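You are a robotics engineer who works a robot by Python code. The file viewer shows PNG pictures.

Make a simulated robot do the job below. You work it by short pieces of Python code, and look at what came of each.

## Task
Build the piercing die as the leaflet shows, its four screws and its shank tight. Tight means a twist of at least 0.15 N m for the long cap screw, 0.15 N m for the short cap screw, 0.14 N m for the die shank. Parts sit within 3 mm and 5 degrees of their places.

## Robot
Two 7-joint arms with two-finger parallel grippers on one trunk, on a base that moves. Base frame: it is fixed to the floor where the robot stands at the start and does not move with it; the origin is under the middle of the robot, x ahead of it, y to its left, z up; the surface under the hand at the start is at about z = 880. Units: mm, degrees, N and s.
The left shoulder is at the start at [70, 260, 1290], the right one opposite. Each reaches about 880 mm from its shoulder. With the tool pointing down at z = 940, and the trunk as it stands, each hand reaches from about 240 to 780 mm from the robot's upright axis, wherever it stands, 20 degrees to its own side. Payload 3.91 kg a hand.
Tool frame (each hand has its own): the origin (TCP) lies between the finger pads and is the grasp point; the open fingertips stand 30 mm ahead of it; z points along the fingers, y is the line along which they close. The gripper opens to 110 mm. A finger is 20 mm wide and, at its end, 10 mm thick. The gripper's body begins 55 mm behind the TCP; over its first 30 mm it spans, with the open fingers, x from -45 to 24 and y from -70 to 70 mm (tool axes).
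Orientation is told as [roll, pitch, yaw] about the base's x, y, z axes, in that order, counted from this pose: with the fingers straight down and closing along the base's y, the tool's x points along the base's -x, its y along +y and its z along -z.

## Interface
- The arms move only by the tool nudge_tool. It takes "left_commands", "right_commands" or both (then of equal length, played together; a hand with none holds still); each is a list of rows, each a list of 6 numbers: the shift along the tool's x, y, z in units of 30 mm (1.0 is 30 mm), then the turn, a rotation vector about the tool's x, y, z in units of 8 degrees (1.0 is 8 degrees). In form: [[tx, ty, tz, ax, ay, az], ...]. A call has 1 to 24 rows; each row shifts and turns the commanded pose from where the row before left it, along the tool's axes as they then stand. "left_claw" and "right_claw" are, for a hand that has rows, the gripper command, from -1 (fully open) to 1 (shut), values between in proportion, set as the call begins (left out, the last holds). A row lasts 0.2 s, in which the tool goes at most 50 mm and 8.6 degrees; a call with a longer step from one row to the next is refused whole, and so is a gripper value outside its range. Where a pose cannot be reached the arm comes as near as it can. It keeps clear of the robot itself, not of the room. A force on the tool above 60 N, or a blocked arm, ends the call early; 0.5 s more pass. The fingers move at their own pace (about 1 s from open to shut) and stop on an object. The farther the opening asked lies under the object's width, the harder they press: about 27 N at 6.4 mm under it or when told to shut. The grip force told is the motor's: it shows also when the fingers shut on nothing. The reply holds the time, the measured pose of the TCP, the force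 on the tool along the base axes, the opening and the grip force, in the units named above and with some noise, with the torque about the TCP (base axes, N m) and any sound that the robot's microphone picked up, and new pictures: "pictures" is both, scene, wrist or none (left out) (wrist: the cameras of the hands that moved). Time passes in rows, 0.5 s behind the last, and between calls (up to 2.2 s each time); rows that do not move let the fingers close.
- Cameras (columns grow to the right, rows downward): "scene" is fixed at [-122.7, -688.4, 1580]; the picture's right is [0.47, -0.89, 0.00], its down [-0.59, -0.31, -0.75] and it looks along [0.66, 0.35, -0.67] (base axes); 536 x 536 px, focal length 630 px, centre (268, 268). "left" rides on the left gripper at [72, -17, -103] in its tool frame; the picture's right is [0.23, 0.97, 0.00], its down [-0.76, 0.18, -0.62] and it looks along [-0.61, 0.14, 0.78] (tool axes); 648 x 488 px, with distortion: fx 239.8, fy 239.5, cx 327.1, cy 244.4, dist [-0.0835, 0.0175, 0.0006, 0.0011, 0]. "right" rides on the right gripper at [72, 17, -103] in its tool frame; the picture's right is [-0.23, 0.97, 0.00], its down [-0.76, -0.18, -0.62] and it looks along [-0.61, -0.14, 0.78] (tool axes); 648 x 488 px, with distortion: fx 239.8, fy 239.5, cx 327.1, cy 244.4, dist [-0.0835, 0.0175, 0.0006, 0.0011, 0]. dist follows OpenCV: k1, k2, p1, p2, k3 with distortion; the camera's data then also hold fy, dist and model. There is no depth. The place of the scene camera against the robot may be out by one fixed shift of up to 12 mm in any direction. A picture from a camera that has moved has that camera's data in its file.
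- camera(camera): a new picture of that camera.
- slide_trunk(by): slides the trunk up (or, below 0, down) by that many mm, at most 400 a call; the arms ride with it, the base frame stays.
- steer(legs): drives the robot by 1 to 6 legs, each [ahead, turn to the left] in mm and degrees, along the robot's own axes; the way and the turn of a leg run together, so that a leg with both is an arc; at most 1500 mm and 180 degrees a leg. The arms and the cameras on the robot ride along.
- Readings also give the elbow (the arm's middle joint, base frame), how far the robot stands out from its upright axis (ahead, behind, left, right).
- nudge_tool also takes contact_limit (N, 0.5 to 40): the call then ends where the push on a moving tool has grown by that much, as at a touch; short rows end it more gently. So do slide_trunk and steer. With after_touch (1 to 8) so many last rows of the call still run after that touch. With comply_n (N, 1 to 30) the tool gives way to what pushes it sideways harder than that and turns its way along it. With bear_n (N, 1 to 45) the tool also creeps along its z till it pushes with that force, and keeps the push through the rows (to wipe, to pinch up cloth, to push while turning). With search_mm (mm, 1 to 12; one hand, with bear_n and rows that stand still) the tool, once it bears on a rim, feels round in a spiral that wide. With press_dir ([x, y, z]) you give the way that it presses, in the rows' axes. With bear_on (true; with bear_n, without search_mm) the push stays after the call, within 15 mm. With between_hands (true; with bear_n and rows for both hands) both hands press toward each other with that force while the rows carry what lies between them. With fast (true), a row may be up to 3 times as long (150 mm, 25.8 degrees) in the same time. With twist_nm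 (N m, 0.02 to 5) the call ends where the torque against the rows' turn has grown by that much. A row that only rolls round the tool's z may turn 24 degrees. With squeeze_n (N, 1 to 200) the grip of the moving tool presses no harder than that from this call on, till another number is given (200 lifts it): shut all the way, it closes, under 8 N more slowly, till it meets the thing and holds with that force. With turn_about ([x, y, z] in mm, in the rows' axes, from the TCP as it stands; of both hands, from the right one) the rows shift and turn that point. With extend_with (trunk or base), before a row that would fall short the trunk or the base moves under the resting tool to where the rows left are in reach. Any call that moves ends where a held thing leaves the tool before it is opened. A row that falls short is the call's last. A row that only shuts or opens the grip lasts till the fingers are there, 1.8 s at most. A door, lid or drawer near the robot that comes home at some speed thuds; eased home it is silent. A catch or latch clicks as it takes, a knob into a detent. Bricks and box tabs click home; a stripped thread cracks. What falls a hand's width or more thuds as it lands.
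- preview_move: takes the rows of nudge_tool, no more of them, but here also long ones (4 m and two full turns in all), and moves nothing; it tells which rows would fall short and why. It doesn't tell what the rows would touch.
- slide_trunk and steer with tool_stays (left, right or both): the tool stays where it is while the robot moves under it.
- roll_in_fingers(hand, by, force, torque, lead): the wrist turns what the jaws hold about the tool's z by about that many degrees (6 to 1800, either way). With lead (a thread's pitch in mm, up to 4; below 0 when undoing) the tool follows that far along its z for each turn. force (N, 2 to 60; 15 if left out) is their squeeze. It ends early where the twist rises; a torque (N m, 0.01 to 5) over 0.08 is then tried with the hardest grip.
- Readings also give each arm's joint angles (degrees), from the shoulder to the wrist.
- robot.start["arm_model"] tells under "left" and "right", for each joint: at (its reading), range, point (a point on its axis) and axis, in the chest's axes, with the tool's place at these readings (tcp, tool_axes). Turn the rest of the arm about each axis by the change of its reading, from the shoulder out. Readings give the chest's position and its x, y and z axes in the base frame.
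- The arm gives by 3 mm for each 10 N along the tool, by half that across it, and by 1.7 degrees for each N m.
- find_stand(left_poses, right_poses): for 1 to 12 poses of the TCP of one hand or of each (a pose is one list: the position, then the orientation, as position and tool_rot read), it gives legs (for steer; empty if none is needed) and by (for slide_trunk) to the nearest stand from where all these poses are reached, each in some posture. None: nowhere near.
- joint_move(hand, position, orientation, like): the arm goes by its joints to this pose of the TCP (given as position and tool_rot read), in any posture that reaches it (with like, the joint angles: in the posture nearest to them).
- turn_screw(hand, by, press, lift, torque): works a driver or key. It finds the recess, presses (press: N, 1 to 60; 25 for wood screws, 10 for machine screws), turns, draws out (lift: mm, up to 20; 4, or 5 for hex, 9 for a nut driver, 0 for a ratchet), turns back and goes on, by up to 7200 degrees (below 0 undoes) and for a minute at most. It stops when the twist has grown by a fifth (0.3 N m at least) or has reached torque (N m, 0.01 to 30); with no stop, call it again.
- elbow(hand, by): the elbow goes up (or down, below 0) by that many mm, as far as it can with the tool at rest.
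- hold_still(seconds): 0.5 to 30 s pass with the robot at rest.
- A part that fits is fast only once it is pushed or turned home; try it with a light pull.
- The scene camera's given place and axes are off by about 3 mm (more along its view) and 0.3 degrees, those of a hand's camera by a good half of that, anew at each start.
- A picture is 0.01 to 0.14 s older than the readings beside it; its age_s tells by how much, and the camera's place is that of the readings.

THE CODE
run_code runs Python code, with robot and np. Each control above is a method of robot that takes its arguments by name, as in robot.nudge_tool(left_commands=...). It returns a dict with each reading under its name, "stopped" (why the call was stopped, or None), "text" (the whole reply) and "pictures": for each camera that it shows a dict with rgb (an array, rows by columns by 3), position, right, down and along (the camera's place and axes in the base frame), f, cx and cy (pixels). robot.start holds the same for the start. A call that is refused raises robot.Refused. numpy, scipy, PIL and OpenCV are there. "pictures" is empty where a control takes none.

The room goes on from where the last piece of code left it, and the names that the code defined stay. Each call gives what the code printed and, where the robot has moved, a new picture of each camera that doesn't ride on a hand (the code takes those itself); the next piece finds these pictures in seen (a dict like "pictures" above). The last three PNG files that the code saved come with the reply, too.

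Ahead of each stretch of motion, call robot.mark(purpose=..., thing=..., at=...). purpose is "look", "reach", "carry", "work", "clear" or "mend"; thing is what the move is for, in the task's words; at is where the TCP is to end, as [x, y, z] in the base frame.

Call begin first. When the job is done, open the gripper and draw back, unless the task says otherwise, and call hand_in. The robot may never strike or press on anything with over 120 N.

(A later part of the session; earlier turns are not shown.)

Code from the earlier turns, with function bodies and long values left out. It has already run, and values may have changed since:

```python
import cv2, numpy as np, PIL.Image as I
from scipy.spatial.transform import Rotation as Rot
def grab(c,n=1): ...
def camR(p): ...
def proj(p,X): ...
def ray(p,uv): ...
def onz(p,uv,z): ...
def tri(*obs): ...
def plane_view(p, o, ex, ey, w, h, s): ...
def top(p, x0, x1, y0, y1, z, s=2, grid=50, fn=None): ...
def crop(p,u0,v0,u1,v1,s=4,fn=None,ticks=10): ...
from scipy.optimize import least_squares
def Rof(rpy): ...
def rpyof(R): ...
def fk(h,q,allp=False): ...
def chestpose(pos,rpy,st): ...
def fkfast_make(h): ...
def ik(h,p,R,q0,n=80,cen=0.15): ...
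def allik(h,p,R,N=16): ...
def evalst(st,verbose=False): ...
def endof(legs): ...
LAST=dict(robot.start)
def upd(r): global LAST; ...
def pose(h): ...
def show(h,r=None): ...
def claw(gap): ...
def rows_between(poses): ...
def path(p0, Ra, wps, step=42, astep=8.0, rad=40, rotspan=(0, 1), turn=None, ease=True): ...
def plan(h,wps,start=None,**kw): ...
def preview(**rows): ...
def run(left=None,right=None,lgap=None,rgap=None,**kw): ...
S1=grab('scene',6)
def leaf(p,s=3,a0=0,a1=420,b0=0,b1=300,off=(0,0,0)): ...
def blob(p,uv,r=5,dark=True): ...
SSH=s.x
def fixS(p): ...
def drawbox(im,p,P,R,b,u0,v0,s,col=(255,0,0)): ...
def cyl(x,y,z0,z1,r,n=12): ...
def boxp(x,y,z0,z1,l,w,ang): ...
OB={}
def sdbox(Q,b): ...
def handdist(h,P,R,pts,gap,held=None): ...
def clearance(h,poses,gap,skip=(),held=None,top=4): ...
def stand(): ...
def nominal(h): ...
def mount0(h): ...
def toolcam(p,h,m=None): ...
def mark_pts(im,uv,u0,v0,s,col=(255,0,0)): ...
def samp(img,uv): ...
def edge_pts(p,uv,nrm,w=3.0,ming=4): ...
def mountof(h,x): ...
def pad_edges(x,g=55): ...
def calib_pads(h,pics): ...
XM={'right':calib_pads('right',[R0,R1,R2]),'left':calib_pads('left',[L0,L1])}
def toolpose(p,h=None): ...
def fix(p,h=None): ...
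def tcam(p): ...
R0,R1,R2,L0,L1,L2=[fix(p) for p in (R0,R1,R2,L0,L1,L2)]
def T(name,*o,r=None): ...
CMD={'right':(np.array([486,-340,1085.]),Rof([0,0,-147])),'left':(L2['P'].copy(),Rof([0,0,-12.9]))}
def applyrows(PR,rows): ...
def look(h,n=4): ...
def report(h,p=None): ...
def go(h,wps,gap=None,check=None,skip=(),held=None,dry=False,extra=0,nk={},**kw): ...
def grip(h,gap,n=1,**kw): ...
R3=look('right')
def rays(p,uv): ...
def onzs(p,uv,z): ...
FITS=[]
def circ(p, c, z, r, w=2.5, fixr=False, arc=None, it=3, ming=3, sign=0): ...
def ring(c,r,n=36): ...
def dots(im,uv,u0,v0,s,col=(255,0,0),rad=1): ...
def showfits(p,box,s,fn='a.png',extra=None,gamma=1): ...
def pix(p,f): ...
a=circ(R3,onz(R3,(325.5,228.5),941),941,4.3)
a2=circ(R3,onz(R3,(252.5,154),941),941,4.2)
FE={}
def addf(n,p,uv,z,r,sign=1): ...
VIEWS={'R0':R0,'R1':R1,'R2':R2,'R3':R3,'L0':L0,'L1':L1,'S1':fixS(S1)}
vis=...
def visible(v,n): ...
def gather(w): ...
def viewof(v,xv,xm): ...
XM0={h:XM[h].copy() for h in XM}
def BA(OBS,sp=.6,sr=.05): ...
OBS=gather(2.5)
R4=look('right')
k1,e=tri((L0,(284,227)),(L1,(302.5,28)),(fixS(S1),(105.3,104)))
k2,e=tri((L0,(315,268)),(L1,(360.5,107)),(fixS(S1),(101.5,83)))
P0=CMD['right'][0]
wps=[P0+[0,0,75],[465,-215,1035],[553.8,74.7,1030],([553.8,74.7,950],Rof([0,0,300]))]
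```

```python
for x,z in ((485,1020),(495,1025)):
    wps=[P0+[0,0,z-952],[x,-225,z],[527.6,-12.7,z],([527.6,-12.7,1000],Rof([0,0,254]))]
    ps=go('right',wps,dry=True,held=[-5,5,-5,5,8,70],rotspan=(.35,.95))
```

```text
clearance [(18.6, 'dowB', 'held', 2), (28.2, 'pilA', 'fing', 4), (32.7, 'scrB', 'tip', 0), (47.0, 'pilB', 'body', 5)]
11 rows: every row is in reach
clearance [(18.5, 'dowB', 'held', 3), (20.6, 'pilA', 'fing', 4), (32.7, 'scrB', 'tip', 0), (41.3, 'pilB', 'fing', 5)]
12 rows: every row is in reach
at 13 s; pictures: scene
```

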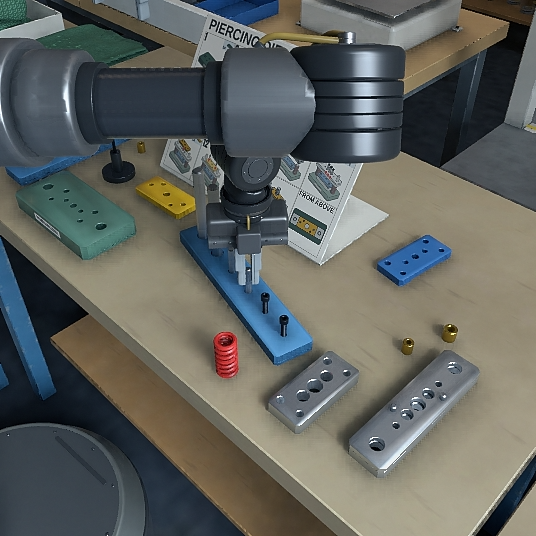

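```python
wps=[P0+[0,0,70],[485,-225,1021],[527.6,-12.7,1021],([527.6,-12.7,995],Rof([0,0,254]))]
robot.mark(purpose='carry',thing='dowel pin',at=[527.6,-12.7,995])
go('right',wps,rotspan=(.35,.95))
R5=look('right');report('right',R5)
crop(R5,150,0,500,300,3,'a.png');crop(R5,290,140,370,250,9,'b.png')
```

```text
right t 16.1 pos [527.5, -14.1, 992.9] rot [0.0, 0.1, -106.1] F [0.8, -0.1, -0.5] T [-0.02, 0.01, -0.02] gap 8.6 27.4 q [114, -6, -125, 130, -46, -3, -50] stop None
 cam-pose [525.91 -12.4  992.64] [   0.07    0.03 -106.21] | reading-cmd [-0.1 -1.4 -2.1] [ 0.1  -0.03 -0.1 ] | cam-cmd [-1.69  0.3  -2.36] [ 0.01 -0.07 -0.21]
at 16 s; pictures: scene, a.png, b.png
```

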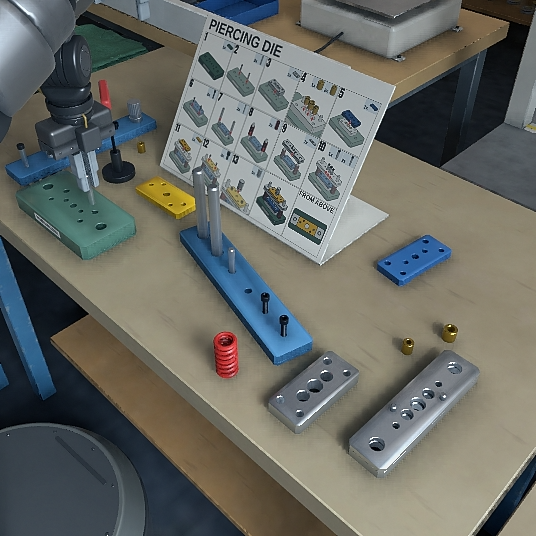

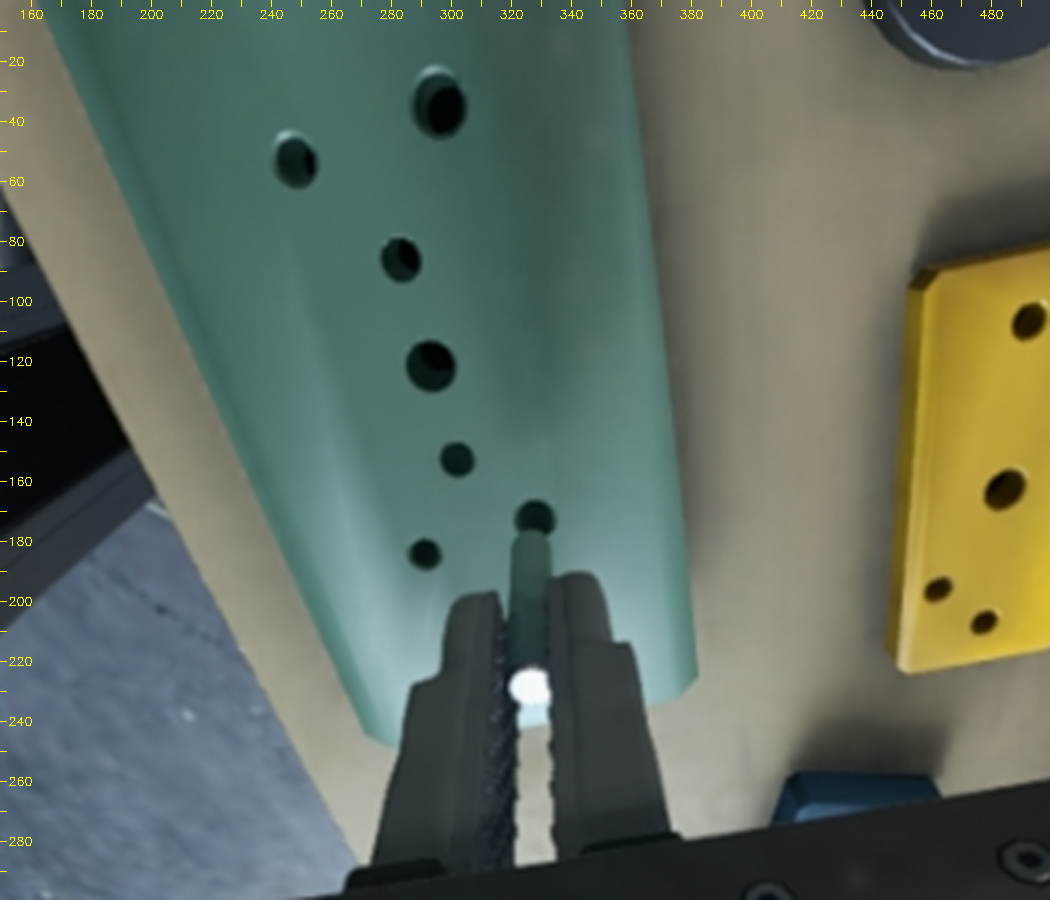

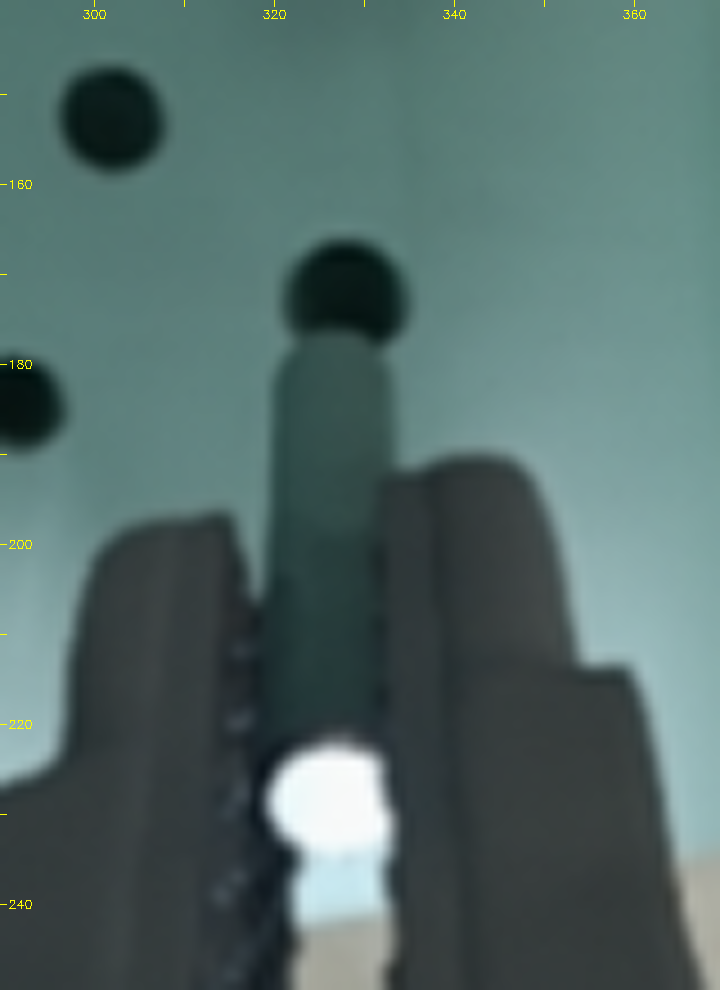

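```python
def simfit(A,B):
    # B ~ s R A + t
    A=np.array(A)[:,:2];B=np.array(B)[:,:2]; a=A-A.mean(0);b=B-B.mean(0); za=a@[1,1j];zb=b@[1,1j]; k=(za.conj()*zb).sum()/(abs(za)**2).sum()
    return k,complex(*B.mean(0))-k*complex(*A.mean(0)),zb-k*za
FITS.clear()
m={}
for n in ['bFR','bRR','bsR','bC','bsL','bFL','bRL']:
    X=FE[n]['X'].copy();X[2]=907.5
    m[n]=circ(R5,X,907.5,FE[n]['r'],w=3,sign=1,arc=(0,110) if n=='bRR' else ((180,110) if n in('bFL','bRL') else None)); print(n,m[n],m[n][:2]-X[:2])
k,t,r=simfit([FE[n]['X'] for n in m],[m[n] for n in m]);print(abs(k),np.degrees(np.angle(k)),r)
ax=m['bsL'][:2]-m['bsR'][:2];ax=m['bRL'][:2]+m['bFL'][:2]-m['bRR'][:2]-m['bFR'][:2];ax/=np.linalg.norm(ax);print(np.degrees(np.arctan2(ax[1],ax[0])))
for n in m: print(n,(m[n][:2]-m['bC'][:2])@ax,(m[n][:2]-m['bC'][:2])@[ax[1],-ax[0]])
showfits(R5,(230,10,370,250),5)
tc=tcam(R5)
for d in (6,8,10,12): print('top',d,onz(tc,(326.7,228.3),d))
for d in (62,64,66,68,70,72): 
    c=circ(tc,onz(tc,(326.6,181.5),d),d,4.6,w=2,fixr=False,arc=(0,75)); print('tip',c)
print('hole tool',R5['R'].T@(m['bRR'][:3]-R5['P']))
```

```text
bFR [495.33  -6.77 907.5    4.48   0.09  60.  ] [-0.79 -0.32]
bRR [526.59 -13.16 907.5    5.51   0.08  50.  ] [-1.02 -0.44]
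bsR [517.31  10.88 907.5    4.38   0.    60.  ] [-0.91 -0.66]
bC [523.9   32.78 907.5    5.84   0.07  60.  ] [-0.87 -0.71]
bsL [530.56  54.76 907.5    4.38   0.05  60.  ] [-0.88 -0.78]
bFL [522.07  80.78 907.5    4.51   0.11  50.  ] [-0.6  -1.13]
bRL [553.    73.55 907.5    5.45   0.09  50.  ] [-0.76 -1.1 ]
0.9936630527113317 -0.23964502568194748 [ 0.03+0.04j  0.03+0.01j -0.03-0.1j  -0.04+0.02j -0.1 +0.12j  0.02-0.1j   0.09+0.01j]
73.03780484035526
bFR -46.15952825579205 -15.788653952802871
bRR -43.155084340162894 15.976506132191105
bsR -22.872649920415157 0.08411815303110003
bC 0.0 0.0
bsL 22.96725140972129 -0.04352001476437559
bFL 45.380312857810566 -15.752260230715025
bRL 47.49145820344768 15.940112410103254
top 6 [ 0.34 -0.05  6.  ]
top 8 [-1.01 -0.36  8.  ]
top 10 [-2.35 -0.68 10.  ]
top 12 [-3.7  -0.99 12.  ]
tip [ 2.1   0.43 62.    4.53  0.07 50.  ]
tip [ 1.23  0.22 64.    4.59  0.07 50.  ]
tip [ 0.38  0.01 66.    4.64  0.07 50.  ]
tip [-0.48 -0.18 68.    4.7   0.07 50.  ]
tip [-1.35 -0.39 70.    4.76  0.07 50.  ]
tip [-2.2  -0.58 72.    4.81  0.07 50.  ]
hole tool [-0.59  0.76 85.14]
at 16 s; pictures: a.png
```

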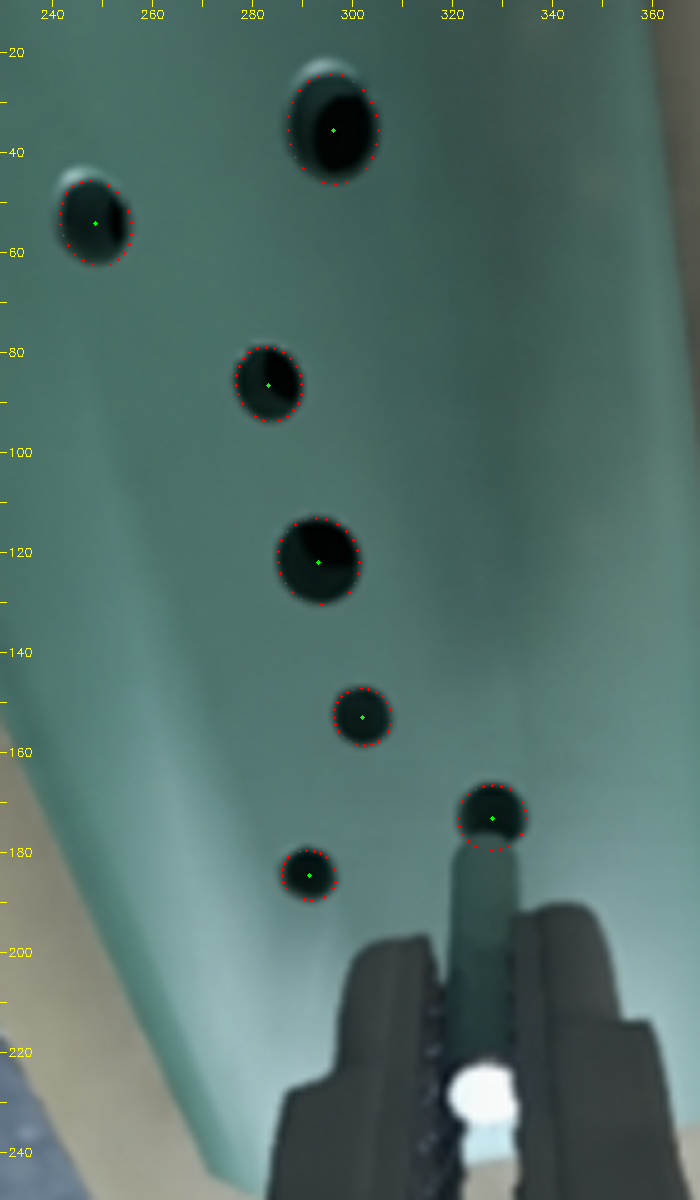

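```python
def trel(h,d,rot=(0,0,0),n=1,zero=0,**kw):
    # move by d (mm) and rot (deg) in tool axes, n rows
    P,R=CMD[h]; tg=(P+R@np.array(d,float),R@Rot.from_rotvec(rot,degrees=True).as_matrix())
    ps=[(P+(tg[0]-P)*t,R@Rot.from_rotvec(np.array(rot)*t,degrees=True).as_matrix()) for t in np.linspace(0,1,n+1)]
    rows=rows_between(ps)+[[0.]*6]*zero
    r=run(**{h:rows},**kw)
    if r['stopped'] or 'bear_n' in kw or 'comply_n' in kw: CMD[h]=None; print(r['text'].split('\n')[0][:0],'STOP:',r['stopped']); sync(h,tg[1])
    else: CMD[h]=tg
    return r
OFF={'left':np.zeros(3),'right':np.zeros(3)}
def sync(h,R=None):
    p=fix(grab(h,1)); CMD[h]=(p['P']-OFF[h],R if R is not None else p['R'])
def extra(r):
    keys=[k for k in r if k not in robot.start]; print({k:r[k] for k in keys})
OFF['right']=R5['P']-CMD['right'][0]
robot.mark(purpose='carry',thing='dowel pin',at=[526.4,-13.2,976])
trel('right',[-0.75,0.8,16.5],n=2)
R6=look('right');report('right',R6)
BASE0={n:np.array(v,float) for n,v in dict(bFR=(-46,-15.9),bRR=(-43.3,16),bsR=(-23,0),bC=(0,0),bsL=(23,0),bFL=(46,-15.9),bRL=(47.9,16),bPR=(-84,0),bPL=(84,0)).items()}
def local2w(c,ang,ab): 
    a=np.radians(ang); ab=np.array(ab,float); return np.array(c[:2])+ab[...,0:1]*[np.cos(a),np.sin(a)]+ab[...,1:2]*[np.sin(a),-np.cos(a)]
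def fitpattern(p,pat,rad,c,ang,z,arcs={},sign=1,w=3,verbose=True,fixz=False):
    # fits pose (c,ang,z) of a level hole pattern; z from the pattern's scale
    for it in range(2):
        m={}
        for n in pat:
            f=circ(p,local2w(c,ang,pat[n]),z,rad[n],w=w if it==0 else 2,sign=sign,arc=arcs.get(n))
            if f is not None and f[4]<.3: m[n]=f
        uv={n:pix(p,f) for n,f in m.items()}
        def res(x): return np.concatenate([proj(p,np.r_[local2w(x[:2],x[2],pat[n]),z if fixz else x[3]])-uv[n] for n in m])
        s=least_squares(res,np.r_[c[:2],ang,z],loss='soft_l1',f_scale=.2); c,ang=s.x[:2],s.x[2]; z=z if fixz else s.x[3]
    if verbose: print('pattern',c,round(ang,2),round(z,2),{n:(e.round(2).tolist(),round(float(m[n][3]),1)) for n,e in zip(m,s.fun.reshape(-1,2))})
    return c,ang,z
BR_={n:r for n,r in dict(bFR=4.5,bRR=5.5,bsR=4.4,bC=5.85,bsL=4.4,bFL=4.5,bRL=5.5,bPR=9.3,bPL=9.3).items()}
sub=lambda d,ks:{k:d[k] for k in ks.split()}
FITS.clear()
c,ang,z=fitpattern(R6,sub(BASE0,'bFR bsR bC bsL bFL bRL'),BR_,[523.9,32.8],73.0,906.6,arcs={'bFL':(180,110),'bRL':(180,110)})
print('hole tool',R6['R'].T@(np.r_[local2w(c,ang,BASE0['bRR']),z]-R6['P']))
showfits(R6,(270,120,370,250),8,extra=proj(R6,ring(np.r_[local2w(c,ang,BASE0['bRR']),z],5.5)))
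```

```text
right t 16.9 pos [529.0, -13.8, 977.9] rot [-0.1, 0.1, -106.1] F [-0.6, -0.2, -0.4] T [-0.03, 0.0, 0.03] gap 8.6 27.3 q [111, -7, -127, 128, -47, -5, -51] stop None
 cam-pose [527.37 -15.72 976.99] [   0.11   -0.02 -106.2 ] | reading-cmd [ 0.84 -0.16 -0.6 ] [ 0.12  0.07 -0.1 ] | cam-cmd [-0.79 -2.08 -1.51] [-0.05 -0.1  -0.2 ]
pattern [524.25  30.01] 73.07 906.9 {'bFR': ([-0.02, -0.52], 4.6), 'bsR': ([-0.02, 0.02], 4.4), 'bC': ([0.17, 0.11], 5.9), 'bsL': ([0.21, 0.43], 4.4), 'bFL': ([-0.21, -0.23], 4.5), 'bRL': ([-0.07, 0.01], 5.5)}
hole tool [-0.43 -0.45 70.1 ]
at 17 s; pictures: scene, a.png
```

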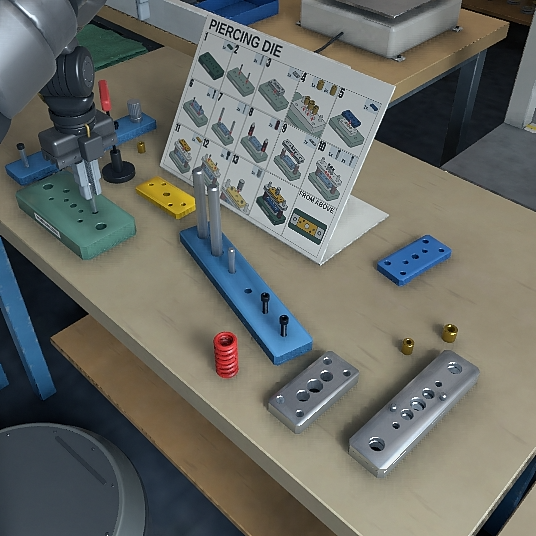

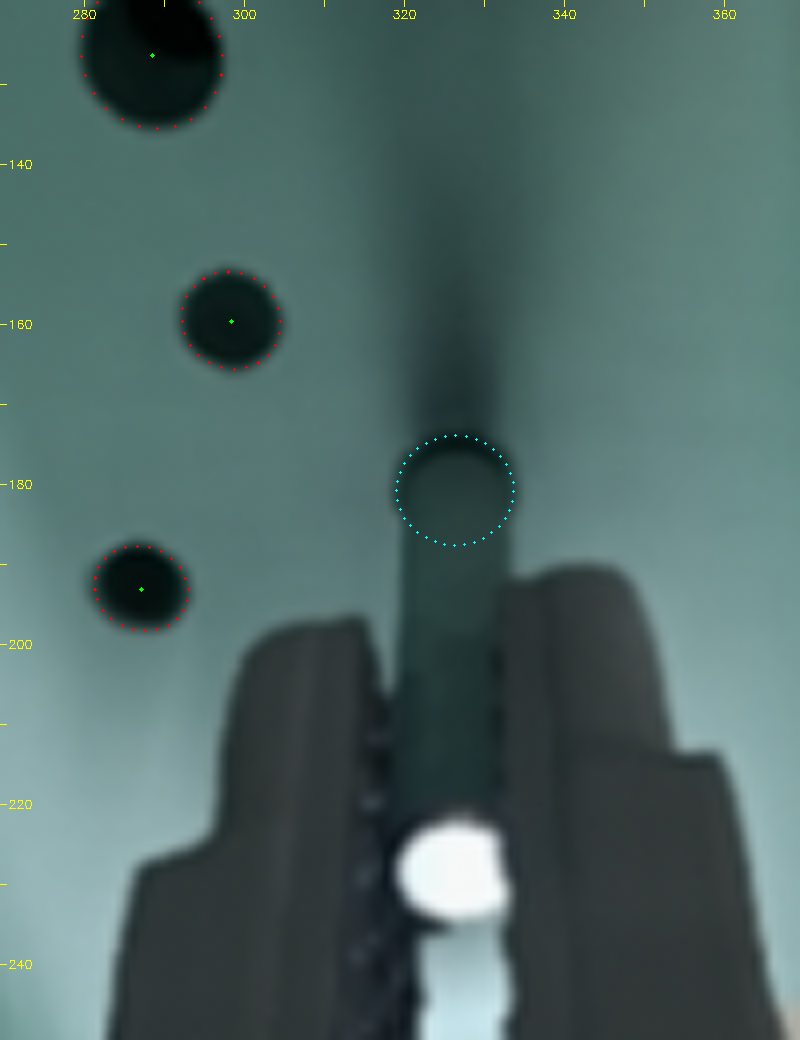

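```python
robot.mark(purpose='work',thing='dowel pin',at=[526.4,-13.2,946])
OFF['right']=np.array([-.5,-.5,-1.5])
z0=CMD['right'][0][2]
r=trel('right',[-0.2,-0.3,33],n=11,contact_limit=10)
print(r['text']);extra(r)
R7=look('right');report('right',R7)
crop(R7,250,130,400,290,6,'a.png')
```

```text
right t 19.6 pos [527.6, -14.0, 950.9] rot [-0.1, 0.1, -106.1] F [-0.9, 0.3, 0.3] T [-0.03, 0.02, 0.03] gap 8.6 27.0 q [105, -6, -127, 126, -50, -8, -52] stop stopped in row 11 (right hand): the force on the tool changed by as much as was asked; the commanded pose now lies on the row's line, as far along as the tool got
 STOP: stopped in row 11 (right hand): the force on the tool changed by as much as was asked; the commanded pose now lies on the row's line, as far along as the tool got
time_s: 19.6
left_position: [745.5, 46.4, 1206.9]
left_tool_rot: [-0.1, 0.0, -12.9]
left_wrist_force: [-0.5, 0.9, 0.4]
left_wrist_torque: [0.02, 0.02, -0.01]
left_finger_gap: 110.0
left_finger_force: 0.0
left_joint angles: [119.0, 5.6, -102.1, 84.4, -84.0, 29.6, 167.3]
left_elbow: [671.5, 275.3, 1469.9]
right_position: [527.6, -14.0, 950.9]
right_tool_rot: [-0.1, 0.1, -106.1]
right_wrist_force: [-0.9, 0.3, 0.3]
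right_wrist_torque: [-0.03, 0.02, 0.03]
right_finger_gap: 8.6
right_finger_force: 27.0
right_joint angles: [105.0, -6.3, -126.7, 126.1, -50.0, -8.4, -52.5]
right_elbow: [594.7, -179.3, 1370.9]
right joints allow a turn about the tool's z of: [220.0, -120.0]
trunk travel left (down, up): [-802.0, 138.0]
robot x, y, heading: [212.2, 112.3, -12.8]
stands out: [579.0, 284.0, 334.0, 323.0]
chest position: [213.9, 107.4, 1291.5]
chest axes: [[0.9748, -0.2232, -0.0002], [0.2232, 0.9748, 0.0], [0.0002, 0.0, 1.0]]
stopped in row 11 (right hand): the force on the tool changed by as much as was asked; the commanded pose now lies on the row's line, as far along as the tool got
{"right joints allow a turn about the tool's z of": [220.0, -120.0], 'stopped in row 11 (right hand)': "the force on the tool changed by as much as was asked; the commanded pose now lies on the row's line, as far along as the tool got"}
 cam-pose [527.77 -13.35 950.95] [  -0.01   -0.04 -106.1 ] | reading-cmd [-0.67 -1.15 -1.55] [ 0.12  0.07 -0.1 ] | cam-cmd [-0.5 -0.5 -1.5] [-0.03  0.02 -0.1 ]
at 20 s; pictures: scene, a.png
```

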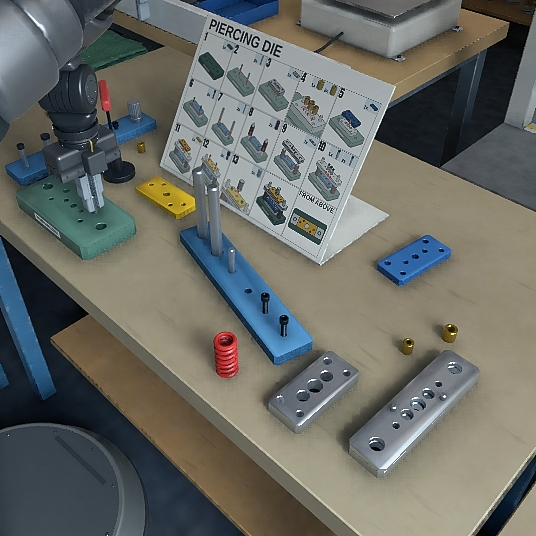

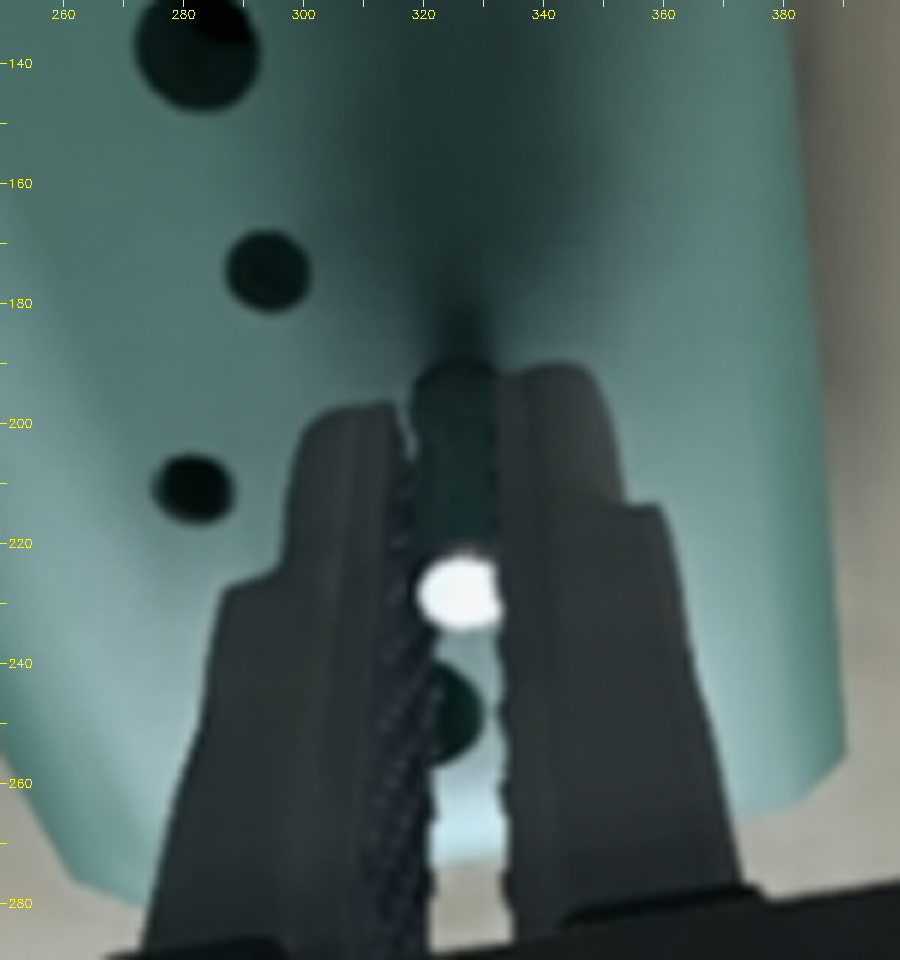

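```python
def basein(p,names='bFR bsR bC bsL bFL bRL',verbose=False,guess=None):
    # base pose seen from picture p, returned as tool-frame transform
    P,R=guess or CMD[p['name']]; q=atpose(p,P+OFF[p['name']],p['R'])
    c,ang,z=fitpattern(q,sub(BASE0,names),BR_,BC,BANG,BZ,arcs={'bFL':(180,110),'bRL':(180,110),'bPL':(180,110),'bPR':(180,110)},w=4,verbose=verbose)
    return q,c,ang,z
def atpose(p,P,R):
    h=p['name']; c,Rm=mountof(h,XM[h]); q=dict(p); q['position']=P+R@c; q['right'],q['down'],q['along']=Rm@R.T; q['P']=np.array(P,float);q['R']=R; return q
BC,BANG,BZ=np.array([524.5,31.6]),73.05,906.9
q,c,ang,z=basein(R7,'bFR bsR bC bsL bFL',True); print('before',q['R'].T@(np.r_[local2w(c,ang,BASE0['bRR']),z]-q['P']))
r=run(right=[[0.]*6]*5,bear_n=22);extra(r)
R8=look('right');report('right',R8)
q,c,ang,z=basein(R8,'bFR bsR bC bsL bFL',True); print('after',q['R'].T@(np.r_[local2w(c,ang,BASE0['bRR']),z]-q['P']))
crop(R8,250,130,400,290,6,'a.png')
```

```text
pattern [523.95  31.93] 73.13 907.5 {'bFR': ([0.08, -0.6], 4.7), 'bsR': ([-0.13, -0.03], 4.5), 'bC': ([0.08, 0.17], 6.0), 'bsL': ([0.27, 0.54], 4.5), 'bFL': ([-0.39, -0.16], 4.6)}
before [-1.04 -0.81 43.45]
right t 20.8 pos [529.4, -12.9, 950.0] rot [0.2, 0.2, -106.0] F [0.7, -0.3, 19.4] T [0.05, -0.03, -0.01] gap 8.6 27.1 q [105, -6, -127, 126, -50, -9, -53] stop None
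{'left_mean force': [0.26, -0.1, 0.01], 'right_mean force': [-0.48, -0.46, 15.88], "right joints allow a turn about the tool's z of": [220.0, -120.0]}
 cam-pose [527.13 -14.4  947.94] [   0.31    0.22 -106.21] | reading-cmd [ 1.13 -0.05 -2.45] [ 0.14 -0.25 -0.  ] | cam-cmd [-1.15 -1.55 -4.51] [ 0.12 -0.36 -0.21]
pattern [524.35  31.76] 73.04 909.12 {'bFR': ([0.12, -0.51], 4.7), 'bsR': ([-0.17, -0.02], 4.5), 'bC': ([0.05, 0.14], 5.9), 'bsL': ([0.31, 0.6], 4.5), 'bFL': ([-0.3, -0.17], 4.6)}
after [-1.3  -0.67 41.82]
at 21 s; pictures: scene, a.png
```

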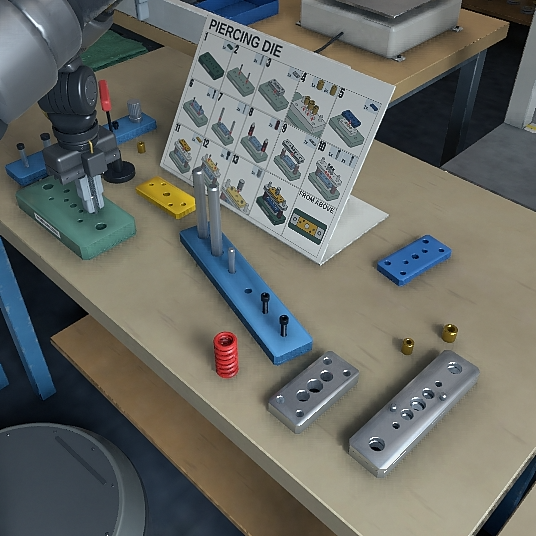

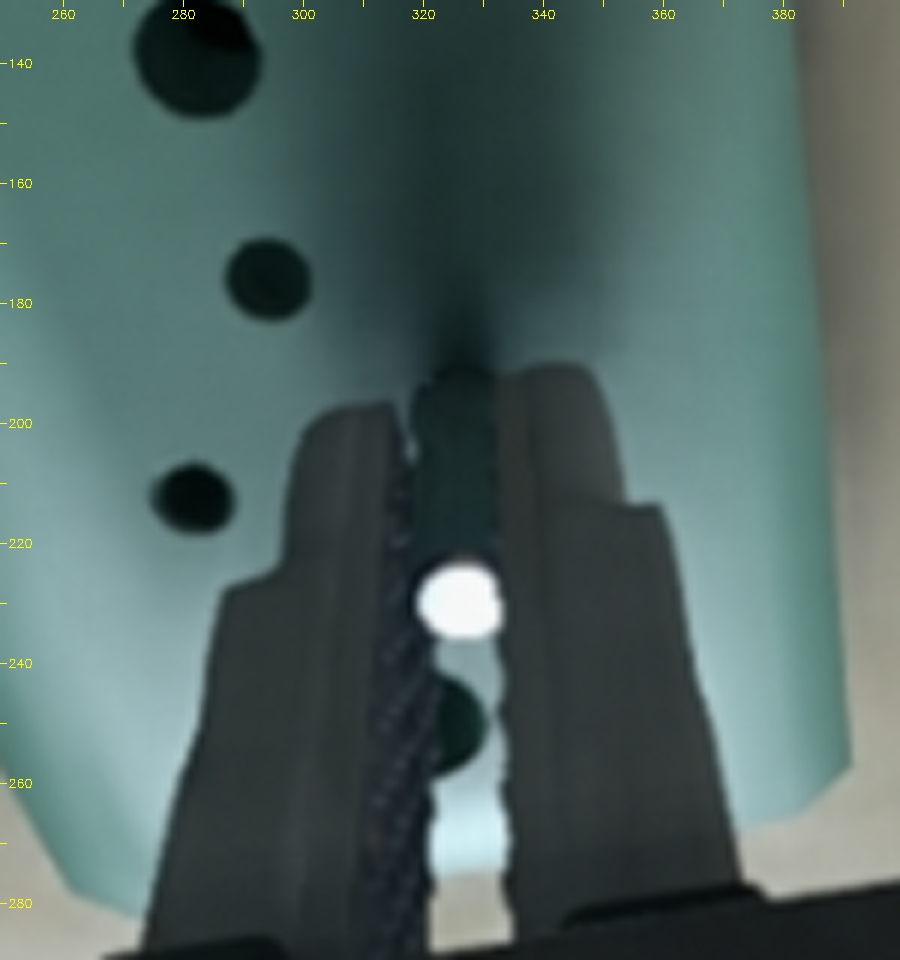

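```python
Pn=np.r_[local2w(BC,BANG,BASE0['bRR']),BZ]-R8['R']@np.array([-.3,-.2,41.8]); print(Pn)
CMD['right']=(Pn-OFF['right']-[0,0,5.8],Rof([0,0,254]))
P0=CMD['right'][0]
OB['dow1']=cyl(*local2w(BC,BANG,BASE0['bRR']),907,943.3,5)
wps=[P0+[0,0,70],[487,-215,1015],[500,-295.6,1015],([515.4,-295.6,995],Rof([0,0,213]))]
ps=go('right',wps,dry=True,check=28,skip=['dow1'],rotspan=(.15,.6))
for yaw in (203,213,223): clearance('right',[(np.array([515.4,-295.6,995]),Rof([0,0,yaw])),(np.array([515.4,-295.6,951]),Rof([0,0,yaw]))],28,skip=['dowB'])
```

```text
[527.2  -14.34 948.7 ]
clearance [(19.2, 'pilA', 'fing', 9), (24.6, 'dowB', 'tip', 12), (42.0, 'pilB', 'body', 7), (50.0, 'key', 'cam', 0)]
12 rows: every row is in reach
clearance [(9.2, 'pilA', 'body', 0), (50.6, 'pilB', 'wrist', 1), (76.5, 'scrB', 'fing', 1), (107.9, 'leaflet', 'tip', 1)]
clearance [(13.8, 'pilA', 'body', 0), (41.3, 'pilB', 'cam', 1), (80.7, 'scrB', 'fing', 1), (106.2, 'leaflet', 'tip', 1)]
clearance [(17.2, 'pilA', 'body', 0), (29.9, 'pilB', 'cam', 1), (85.1, 'scrB', 'tip', 0), (104.3, 'leaflet', 'body', 1)]
at 21 s; pictures: scene
```

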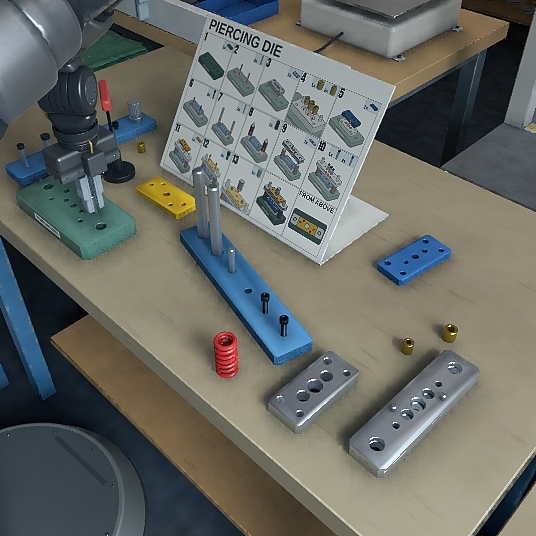

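```python
def release_go(h,gap,wps,relief=0,wait=1,purpose=None,**kw):
    # open while easing the push, then leave along wps in the same call
    P,R=CMD[h]; P1=P-R[:,2]*relief
    rows=rows_between([(P,R),(P1,R)])+[[0.]*6]*wait+rows_between(path(P1,R,wps,**kw))
    r=run(**{h:rows,h[0]+'gap':gap})
    if r['stopped']: print('STOPPED',r['stopped']); sync(h)
    else: CMD[h]=applyrows(CMD[h],rows)
    return r
wps=[P0+[0,0,72],[485,-215,1015],[497,-295.6,1015],([515.4,-295.6,995],Rof([0,0,220]))]
robot.mark(purpose='reach',thing='dowel pin',at=[515.4,-295.6,995])
release_go('right',28,wps,relief=5,rotspan=(.15,.6))
def lookc(h,n=4):
    p=look(h,n); report(h,p); P,R=CMD[h]
    dr=(Rot.from_matrix(p['R']@R.T).as_rotvec()+Rot.from_matrix(pose(h)[1]@R.T).as_rotvec())/2
    return atpose(p,P+OFF[h],Rot.from_rotvec(dr).as_matrix()@R)
def tool(q,X): return q['R'].T@(np.array(X[:3],float)-q['P'])
R9=lookc('right')
FITS.clear()
a=circ(R9,[515.4,-295.6],942.5,4.0,w=4);hb=circ(R9,[515.4,-295.6],897,6.4,w=4,arc=(0,110),sign=1);ha=circ(R9,[487.7,-340],897,6.4,w=4,sign=1)
print(a,hb,ha,tool(R9,a),tool(R9,hb))
showfits(R9,(230,100,400,260),6)
```

```text
right t 24.8 pos [516.5, -294.3, 994.0] rot [0.0, 0.1, -139.8] F [0.1, 0.1, 0.2] T [0.0, 0.0, 0.01] gap 27.6 0.1 q [113, 47, -133, 133, -60, -5, -65] stop None
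 cam-pose [ 516.82 -296.59  993.61] [   0.08    0.14 -139.78] | reading-cmd [ 1.1  1.3 -1. ] [ 0.06 -0.08  0.2 ] | cam-cmd [ 1.42 -0.99 -1.39] [ 0.02 -0.16  0.22]
[ 513.4  -297.33  942.5     4.17    0.07   60.  ] [ 513.36 -296.96  897.      6.34    0.09   50.  ] [ 487.77 -339.95  897.      5.36    0.24   31.  ] [-2.05 -0.07 51.  ] [-1.93 -0.4  96.5 ]
at 25 s; pictures: scene, a.png
```

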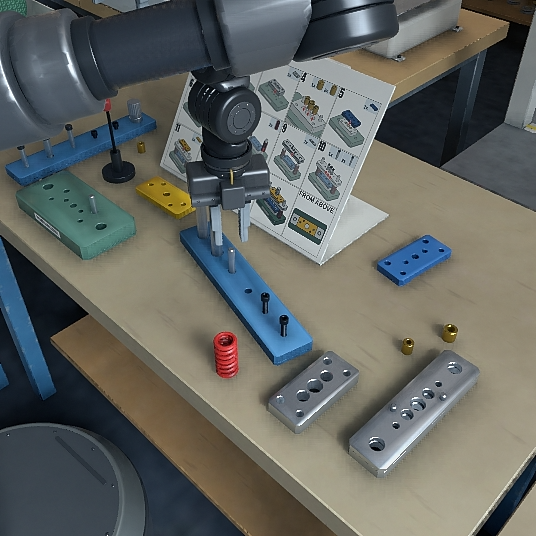

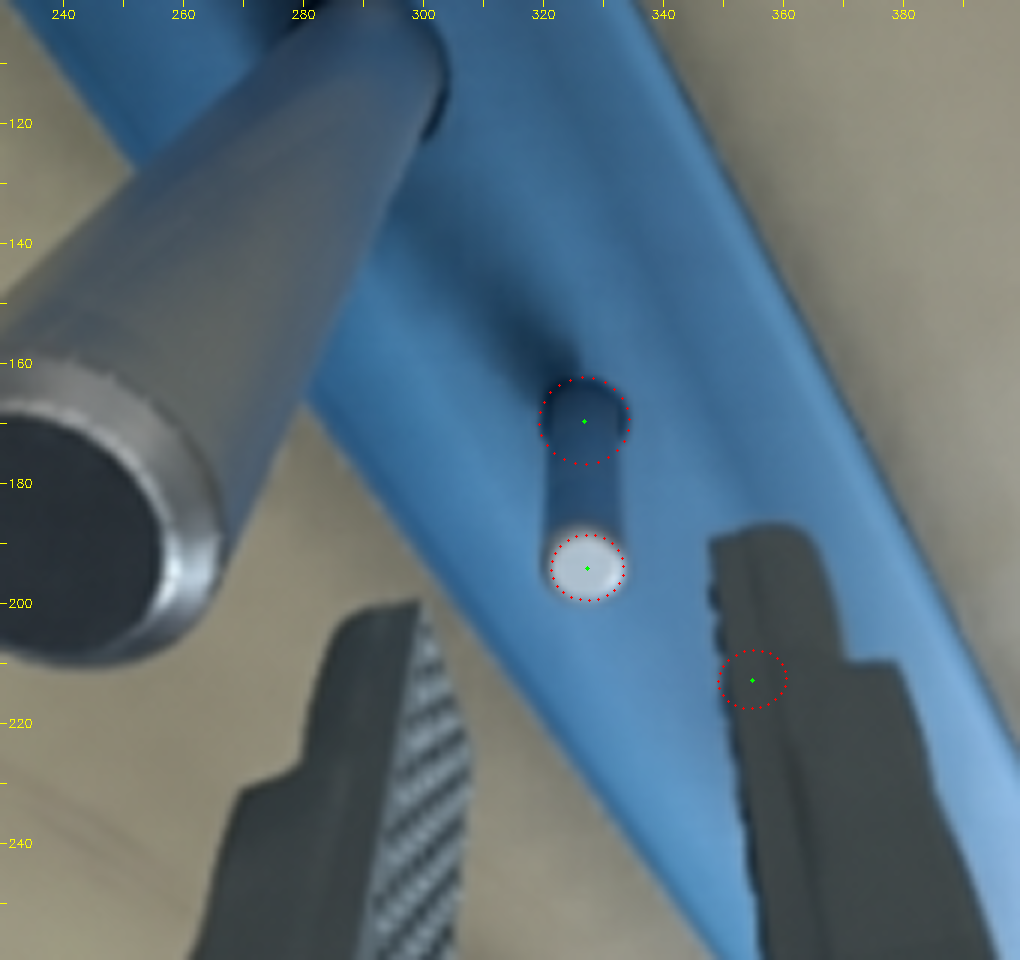

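```python
robot.mark(purpose='reach',thing='dowel pin',at=[513.9,-296.9,951.5])
P,R=CMD['right']; go('right',[(P+R@[-1.9,-0.2,43.5],R)],step=25)
grip('right',0)
R10=lookc('right');crop(R10,250,150,400,290,6,'a.png')
del OB['dowB']
P0=CMD['right'][0]
HL=local2w(BC,BANG,BASE0['bRL']);print(HL)
wps=[P0+[0,0,55],[484,-255,1015],[490,-180,1025],[HL[0]-8,HL[1]-25,1025],(np.r_[HL,982],Rof([0,0,220]))]
ps=go('right',wps,dry=True,held=[-5,5,-5,5,8,68],rad=30)
```

```text
right t 25.9 pos [515.6, -296.3, 951.0] rot [0.0, 0.1, -139.8] F [0.2, 0.2, 1.0] T [-0.01, 0.02, 0.02] gap 27.6 0.1 q [100, 50, -124, 129, -65, -11, -68] stop None
right t 26.7 pos [514.8, -295.4, 950.2] rot [0.0, 0.1, -139.8] F [0.6, 0.3, 0.2] T [0.0, 0.0, -0.01] gap 8.5 26.7 q [100, 50, -124, 129, -65, -12, -68] stop None
 cam-pose [ 514.41 -295.8   950.71] [  -0.1     0.09 -139.86] | reading-cmd [ 0.98  1.27 -1.3 ] [ 0.06 -0.08  0.2 ] | cam-cmd [ 0.6   0.86 -0.79] [ 0.13 -0.01  0.14]
[553.77  72.75]
clearance [(13.7, 'dow1', 'held', 9), (18.3, 'pilA', 'body', 0), (19.6, 'key', 'body', 13), (33.9, 'pilB', 'cam', 0)]
13 rows: every row is in reach
at 27 s; pictures: scene, a.png
```

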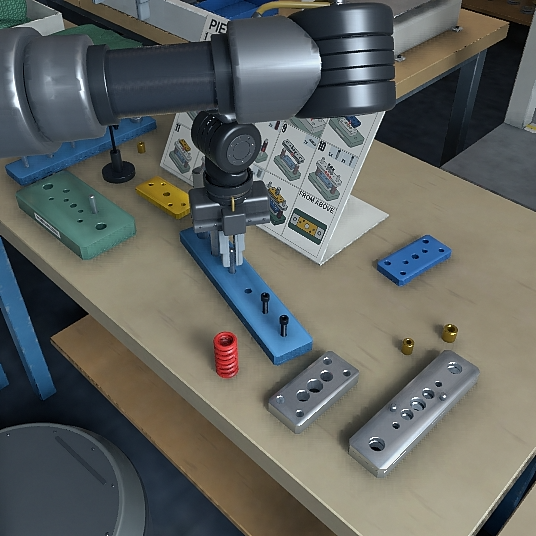

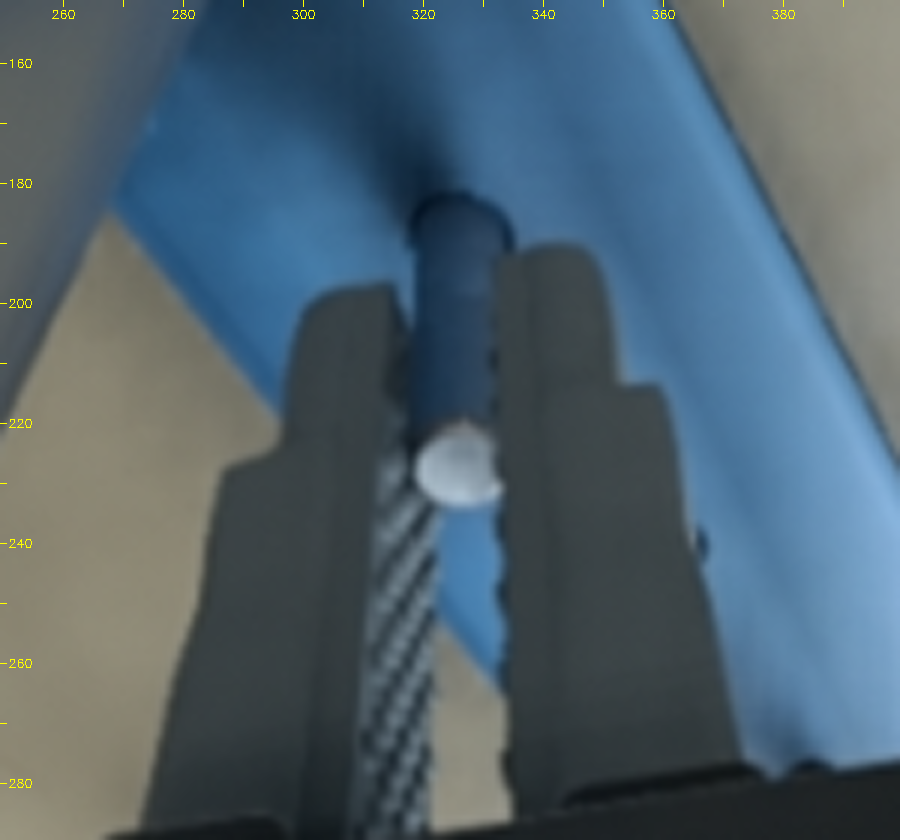

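```python
wps=[P0+[0,0,55],[484,-255,1015],[490,-180,1028],[HL[0]-8,HL[1]-25,1030],(np.r_[HL,985],Rof([0,0,216]))]
robot.mark(purpose='carry',thing='dowel pin',at=[HL[0],HL[1],985])
go('right',wps,rad=30,rotspan=(.5,.9))
R11=lookc('right')
crop(R11,150,60,500,300,3,'a.png')
FITS.clear()
for n in BASE0: print(n,proj(R11,np.r_[local2w(BC,BANG,BASE0[n]),BZ]))
```

```text
right t 29.1 pos [490.2, -216.1, 1019.8] rot [-0.1, -0.1, -139.8] F [-0.9, 0.9, -0.9] T [-0.01, 0.01, -0.01] gap 8.5 26.8 q [123, 26, -146, 144, -42, -9, -44] stop None
 cam-pose [ 489.85 -218.06 1019.37] [  -0.12    0.13 -139.83] | reading-cmd [ -63.57 -288.85   34.8 ] [0.02 0.14 4.2 ] | cam-cmd [ -63.92 -290.81   34.37] [ 0.17 -0.03  4.17]
bFR [372.28 260.37]
bRR [396.79 240.72]
bsR [369.83 238.52]
bC [353.16 224.14]
bsL [334.8  208.38]
bFL [301.78 203.71]
bRL [326.69 175.96]
bPR [407.07 270.83]
bPL [276.77 159.04]
at 29 s; pictures: scene, a.png
```

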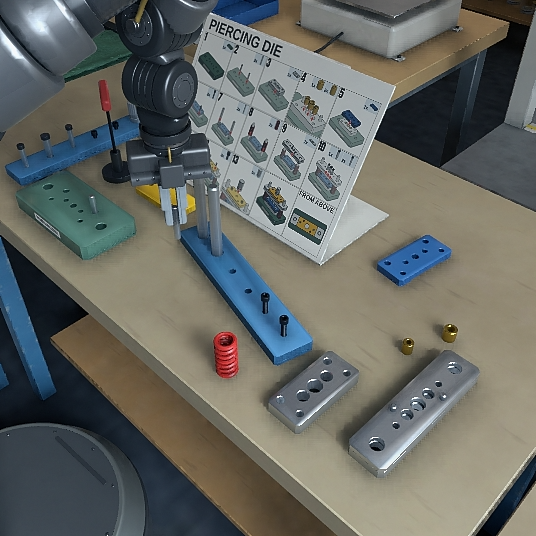

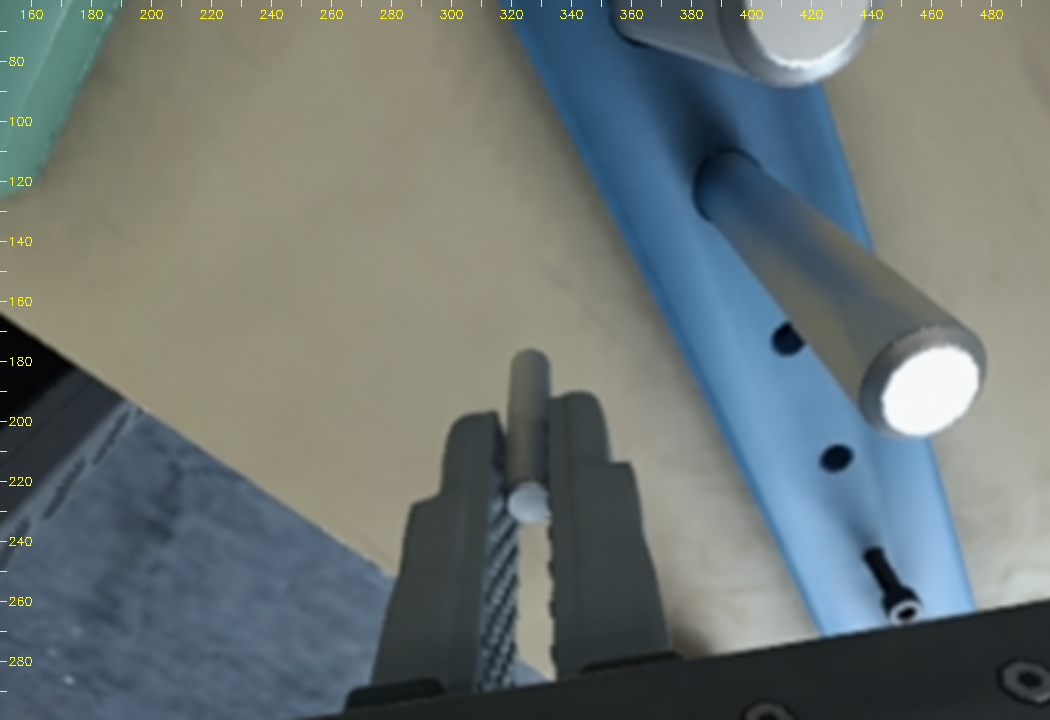

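```python
print(LAST['text'])
```

```text
time_s: 29.1
left_position: [745.3, 45.9, 1207.5]
left_tool_rot: [0.0, 0.0, -12.9]
left_wrist_force: [0.9, 0.7, -0.1]
left_wrist_torque: [0.0, -0.03, -0.03]
left_finger_gap: 110.0
left_finger_force: 0.0
left_joint angles: [118.9, 5.6, -102.1, 84.5, -83.9, 29.5, 167.4]
left_elbow: [672.7, 279.9, 1467.4]
right_position: [490.2, -216.1, 1019.8]
right_tool_rot: [-0.1, -0.1, -139.8]
right_wrist_force: [-0.9, 0.9, -0.9]
right_wrist_torque: [-0.01, 0.01, -0.01]
right_finger_gap: 8.5
right_finger_force: 26.8
right_joint angles: [122.9, 25.6, -146.0, 143.8, -42.2, -9.4, -44.2]
right_elbow: [492.0, -376.0, 1461.0]
right hand out of reach, approached as far as the arm can: row 5 (row 5: joint 3, 4 at its end (1 is at the shoulder); short by 39.0 mm and 0.0 degrees)
right joints allow a turn about the tool's z of: [210.0, -120.0]
trunk travel left (down, up): [-802.0, 138.0]
robot x, y, heading: [212.2, 112.3, -12.8]
stands out: [580.0, 284.0, 333.0, 487.0]
chest position: [215.0, 106.6, 1293.8]
chest axes: [[0.9748, -0.2232, -0.0003], [0.2232, 0.9748, 0.0007], [0.0002, -0.0007, 1.0]]
at 29 s; pictures: none, as the robot has not moved
```

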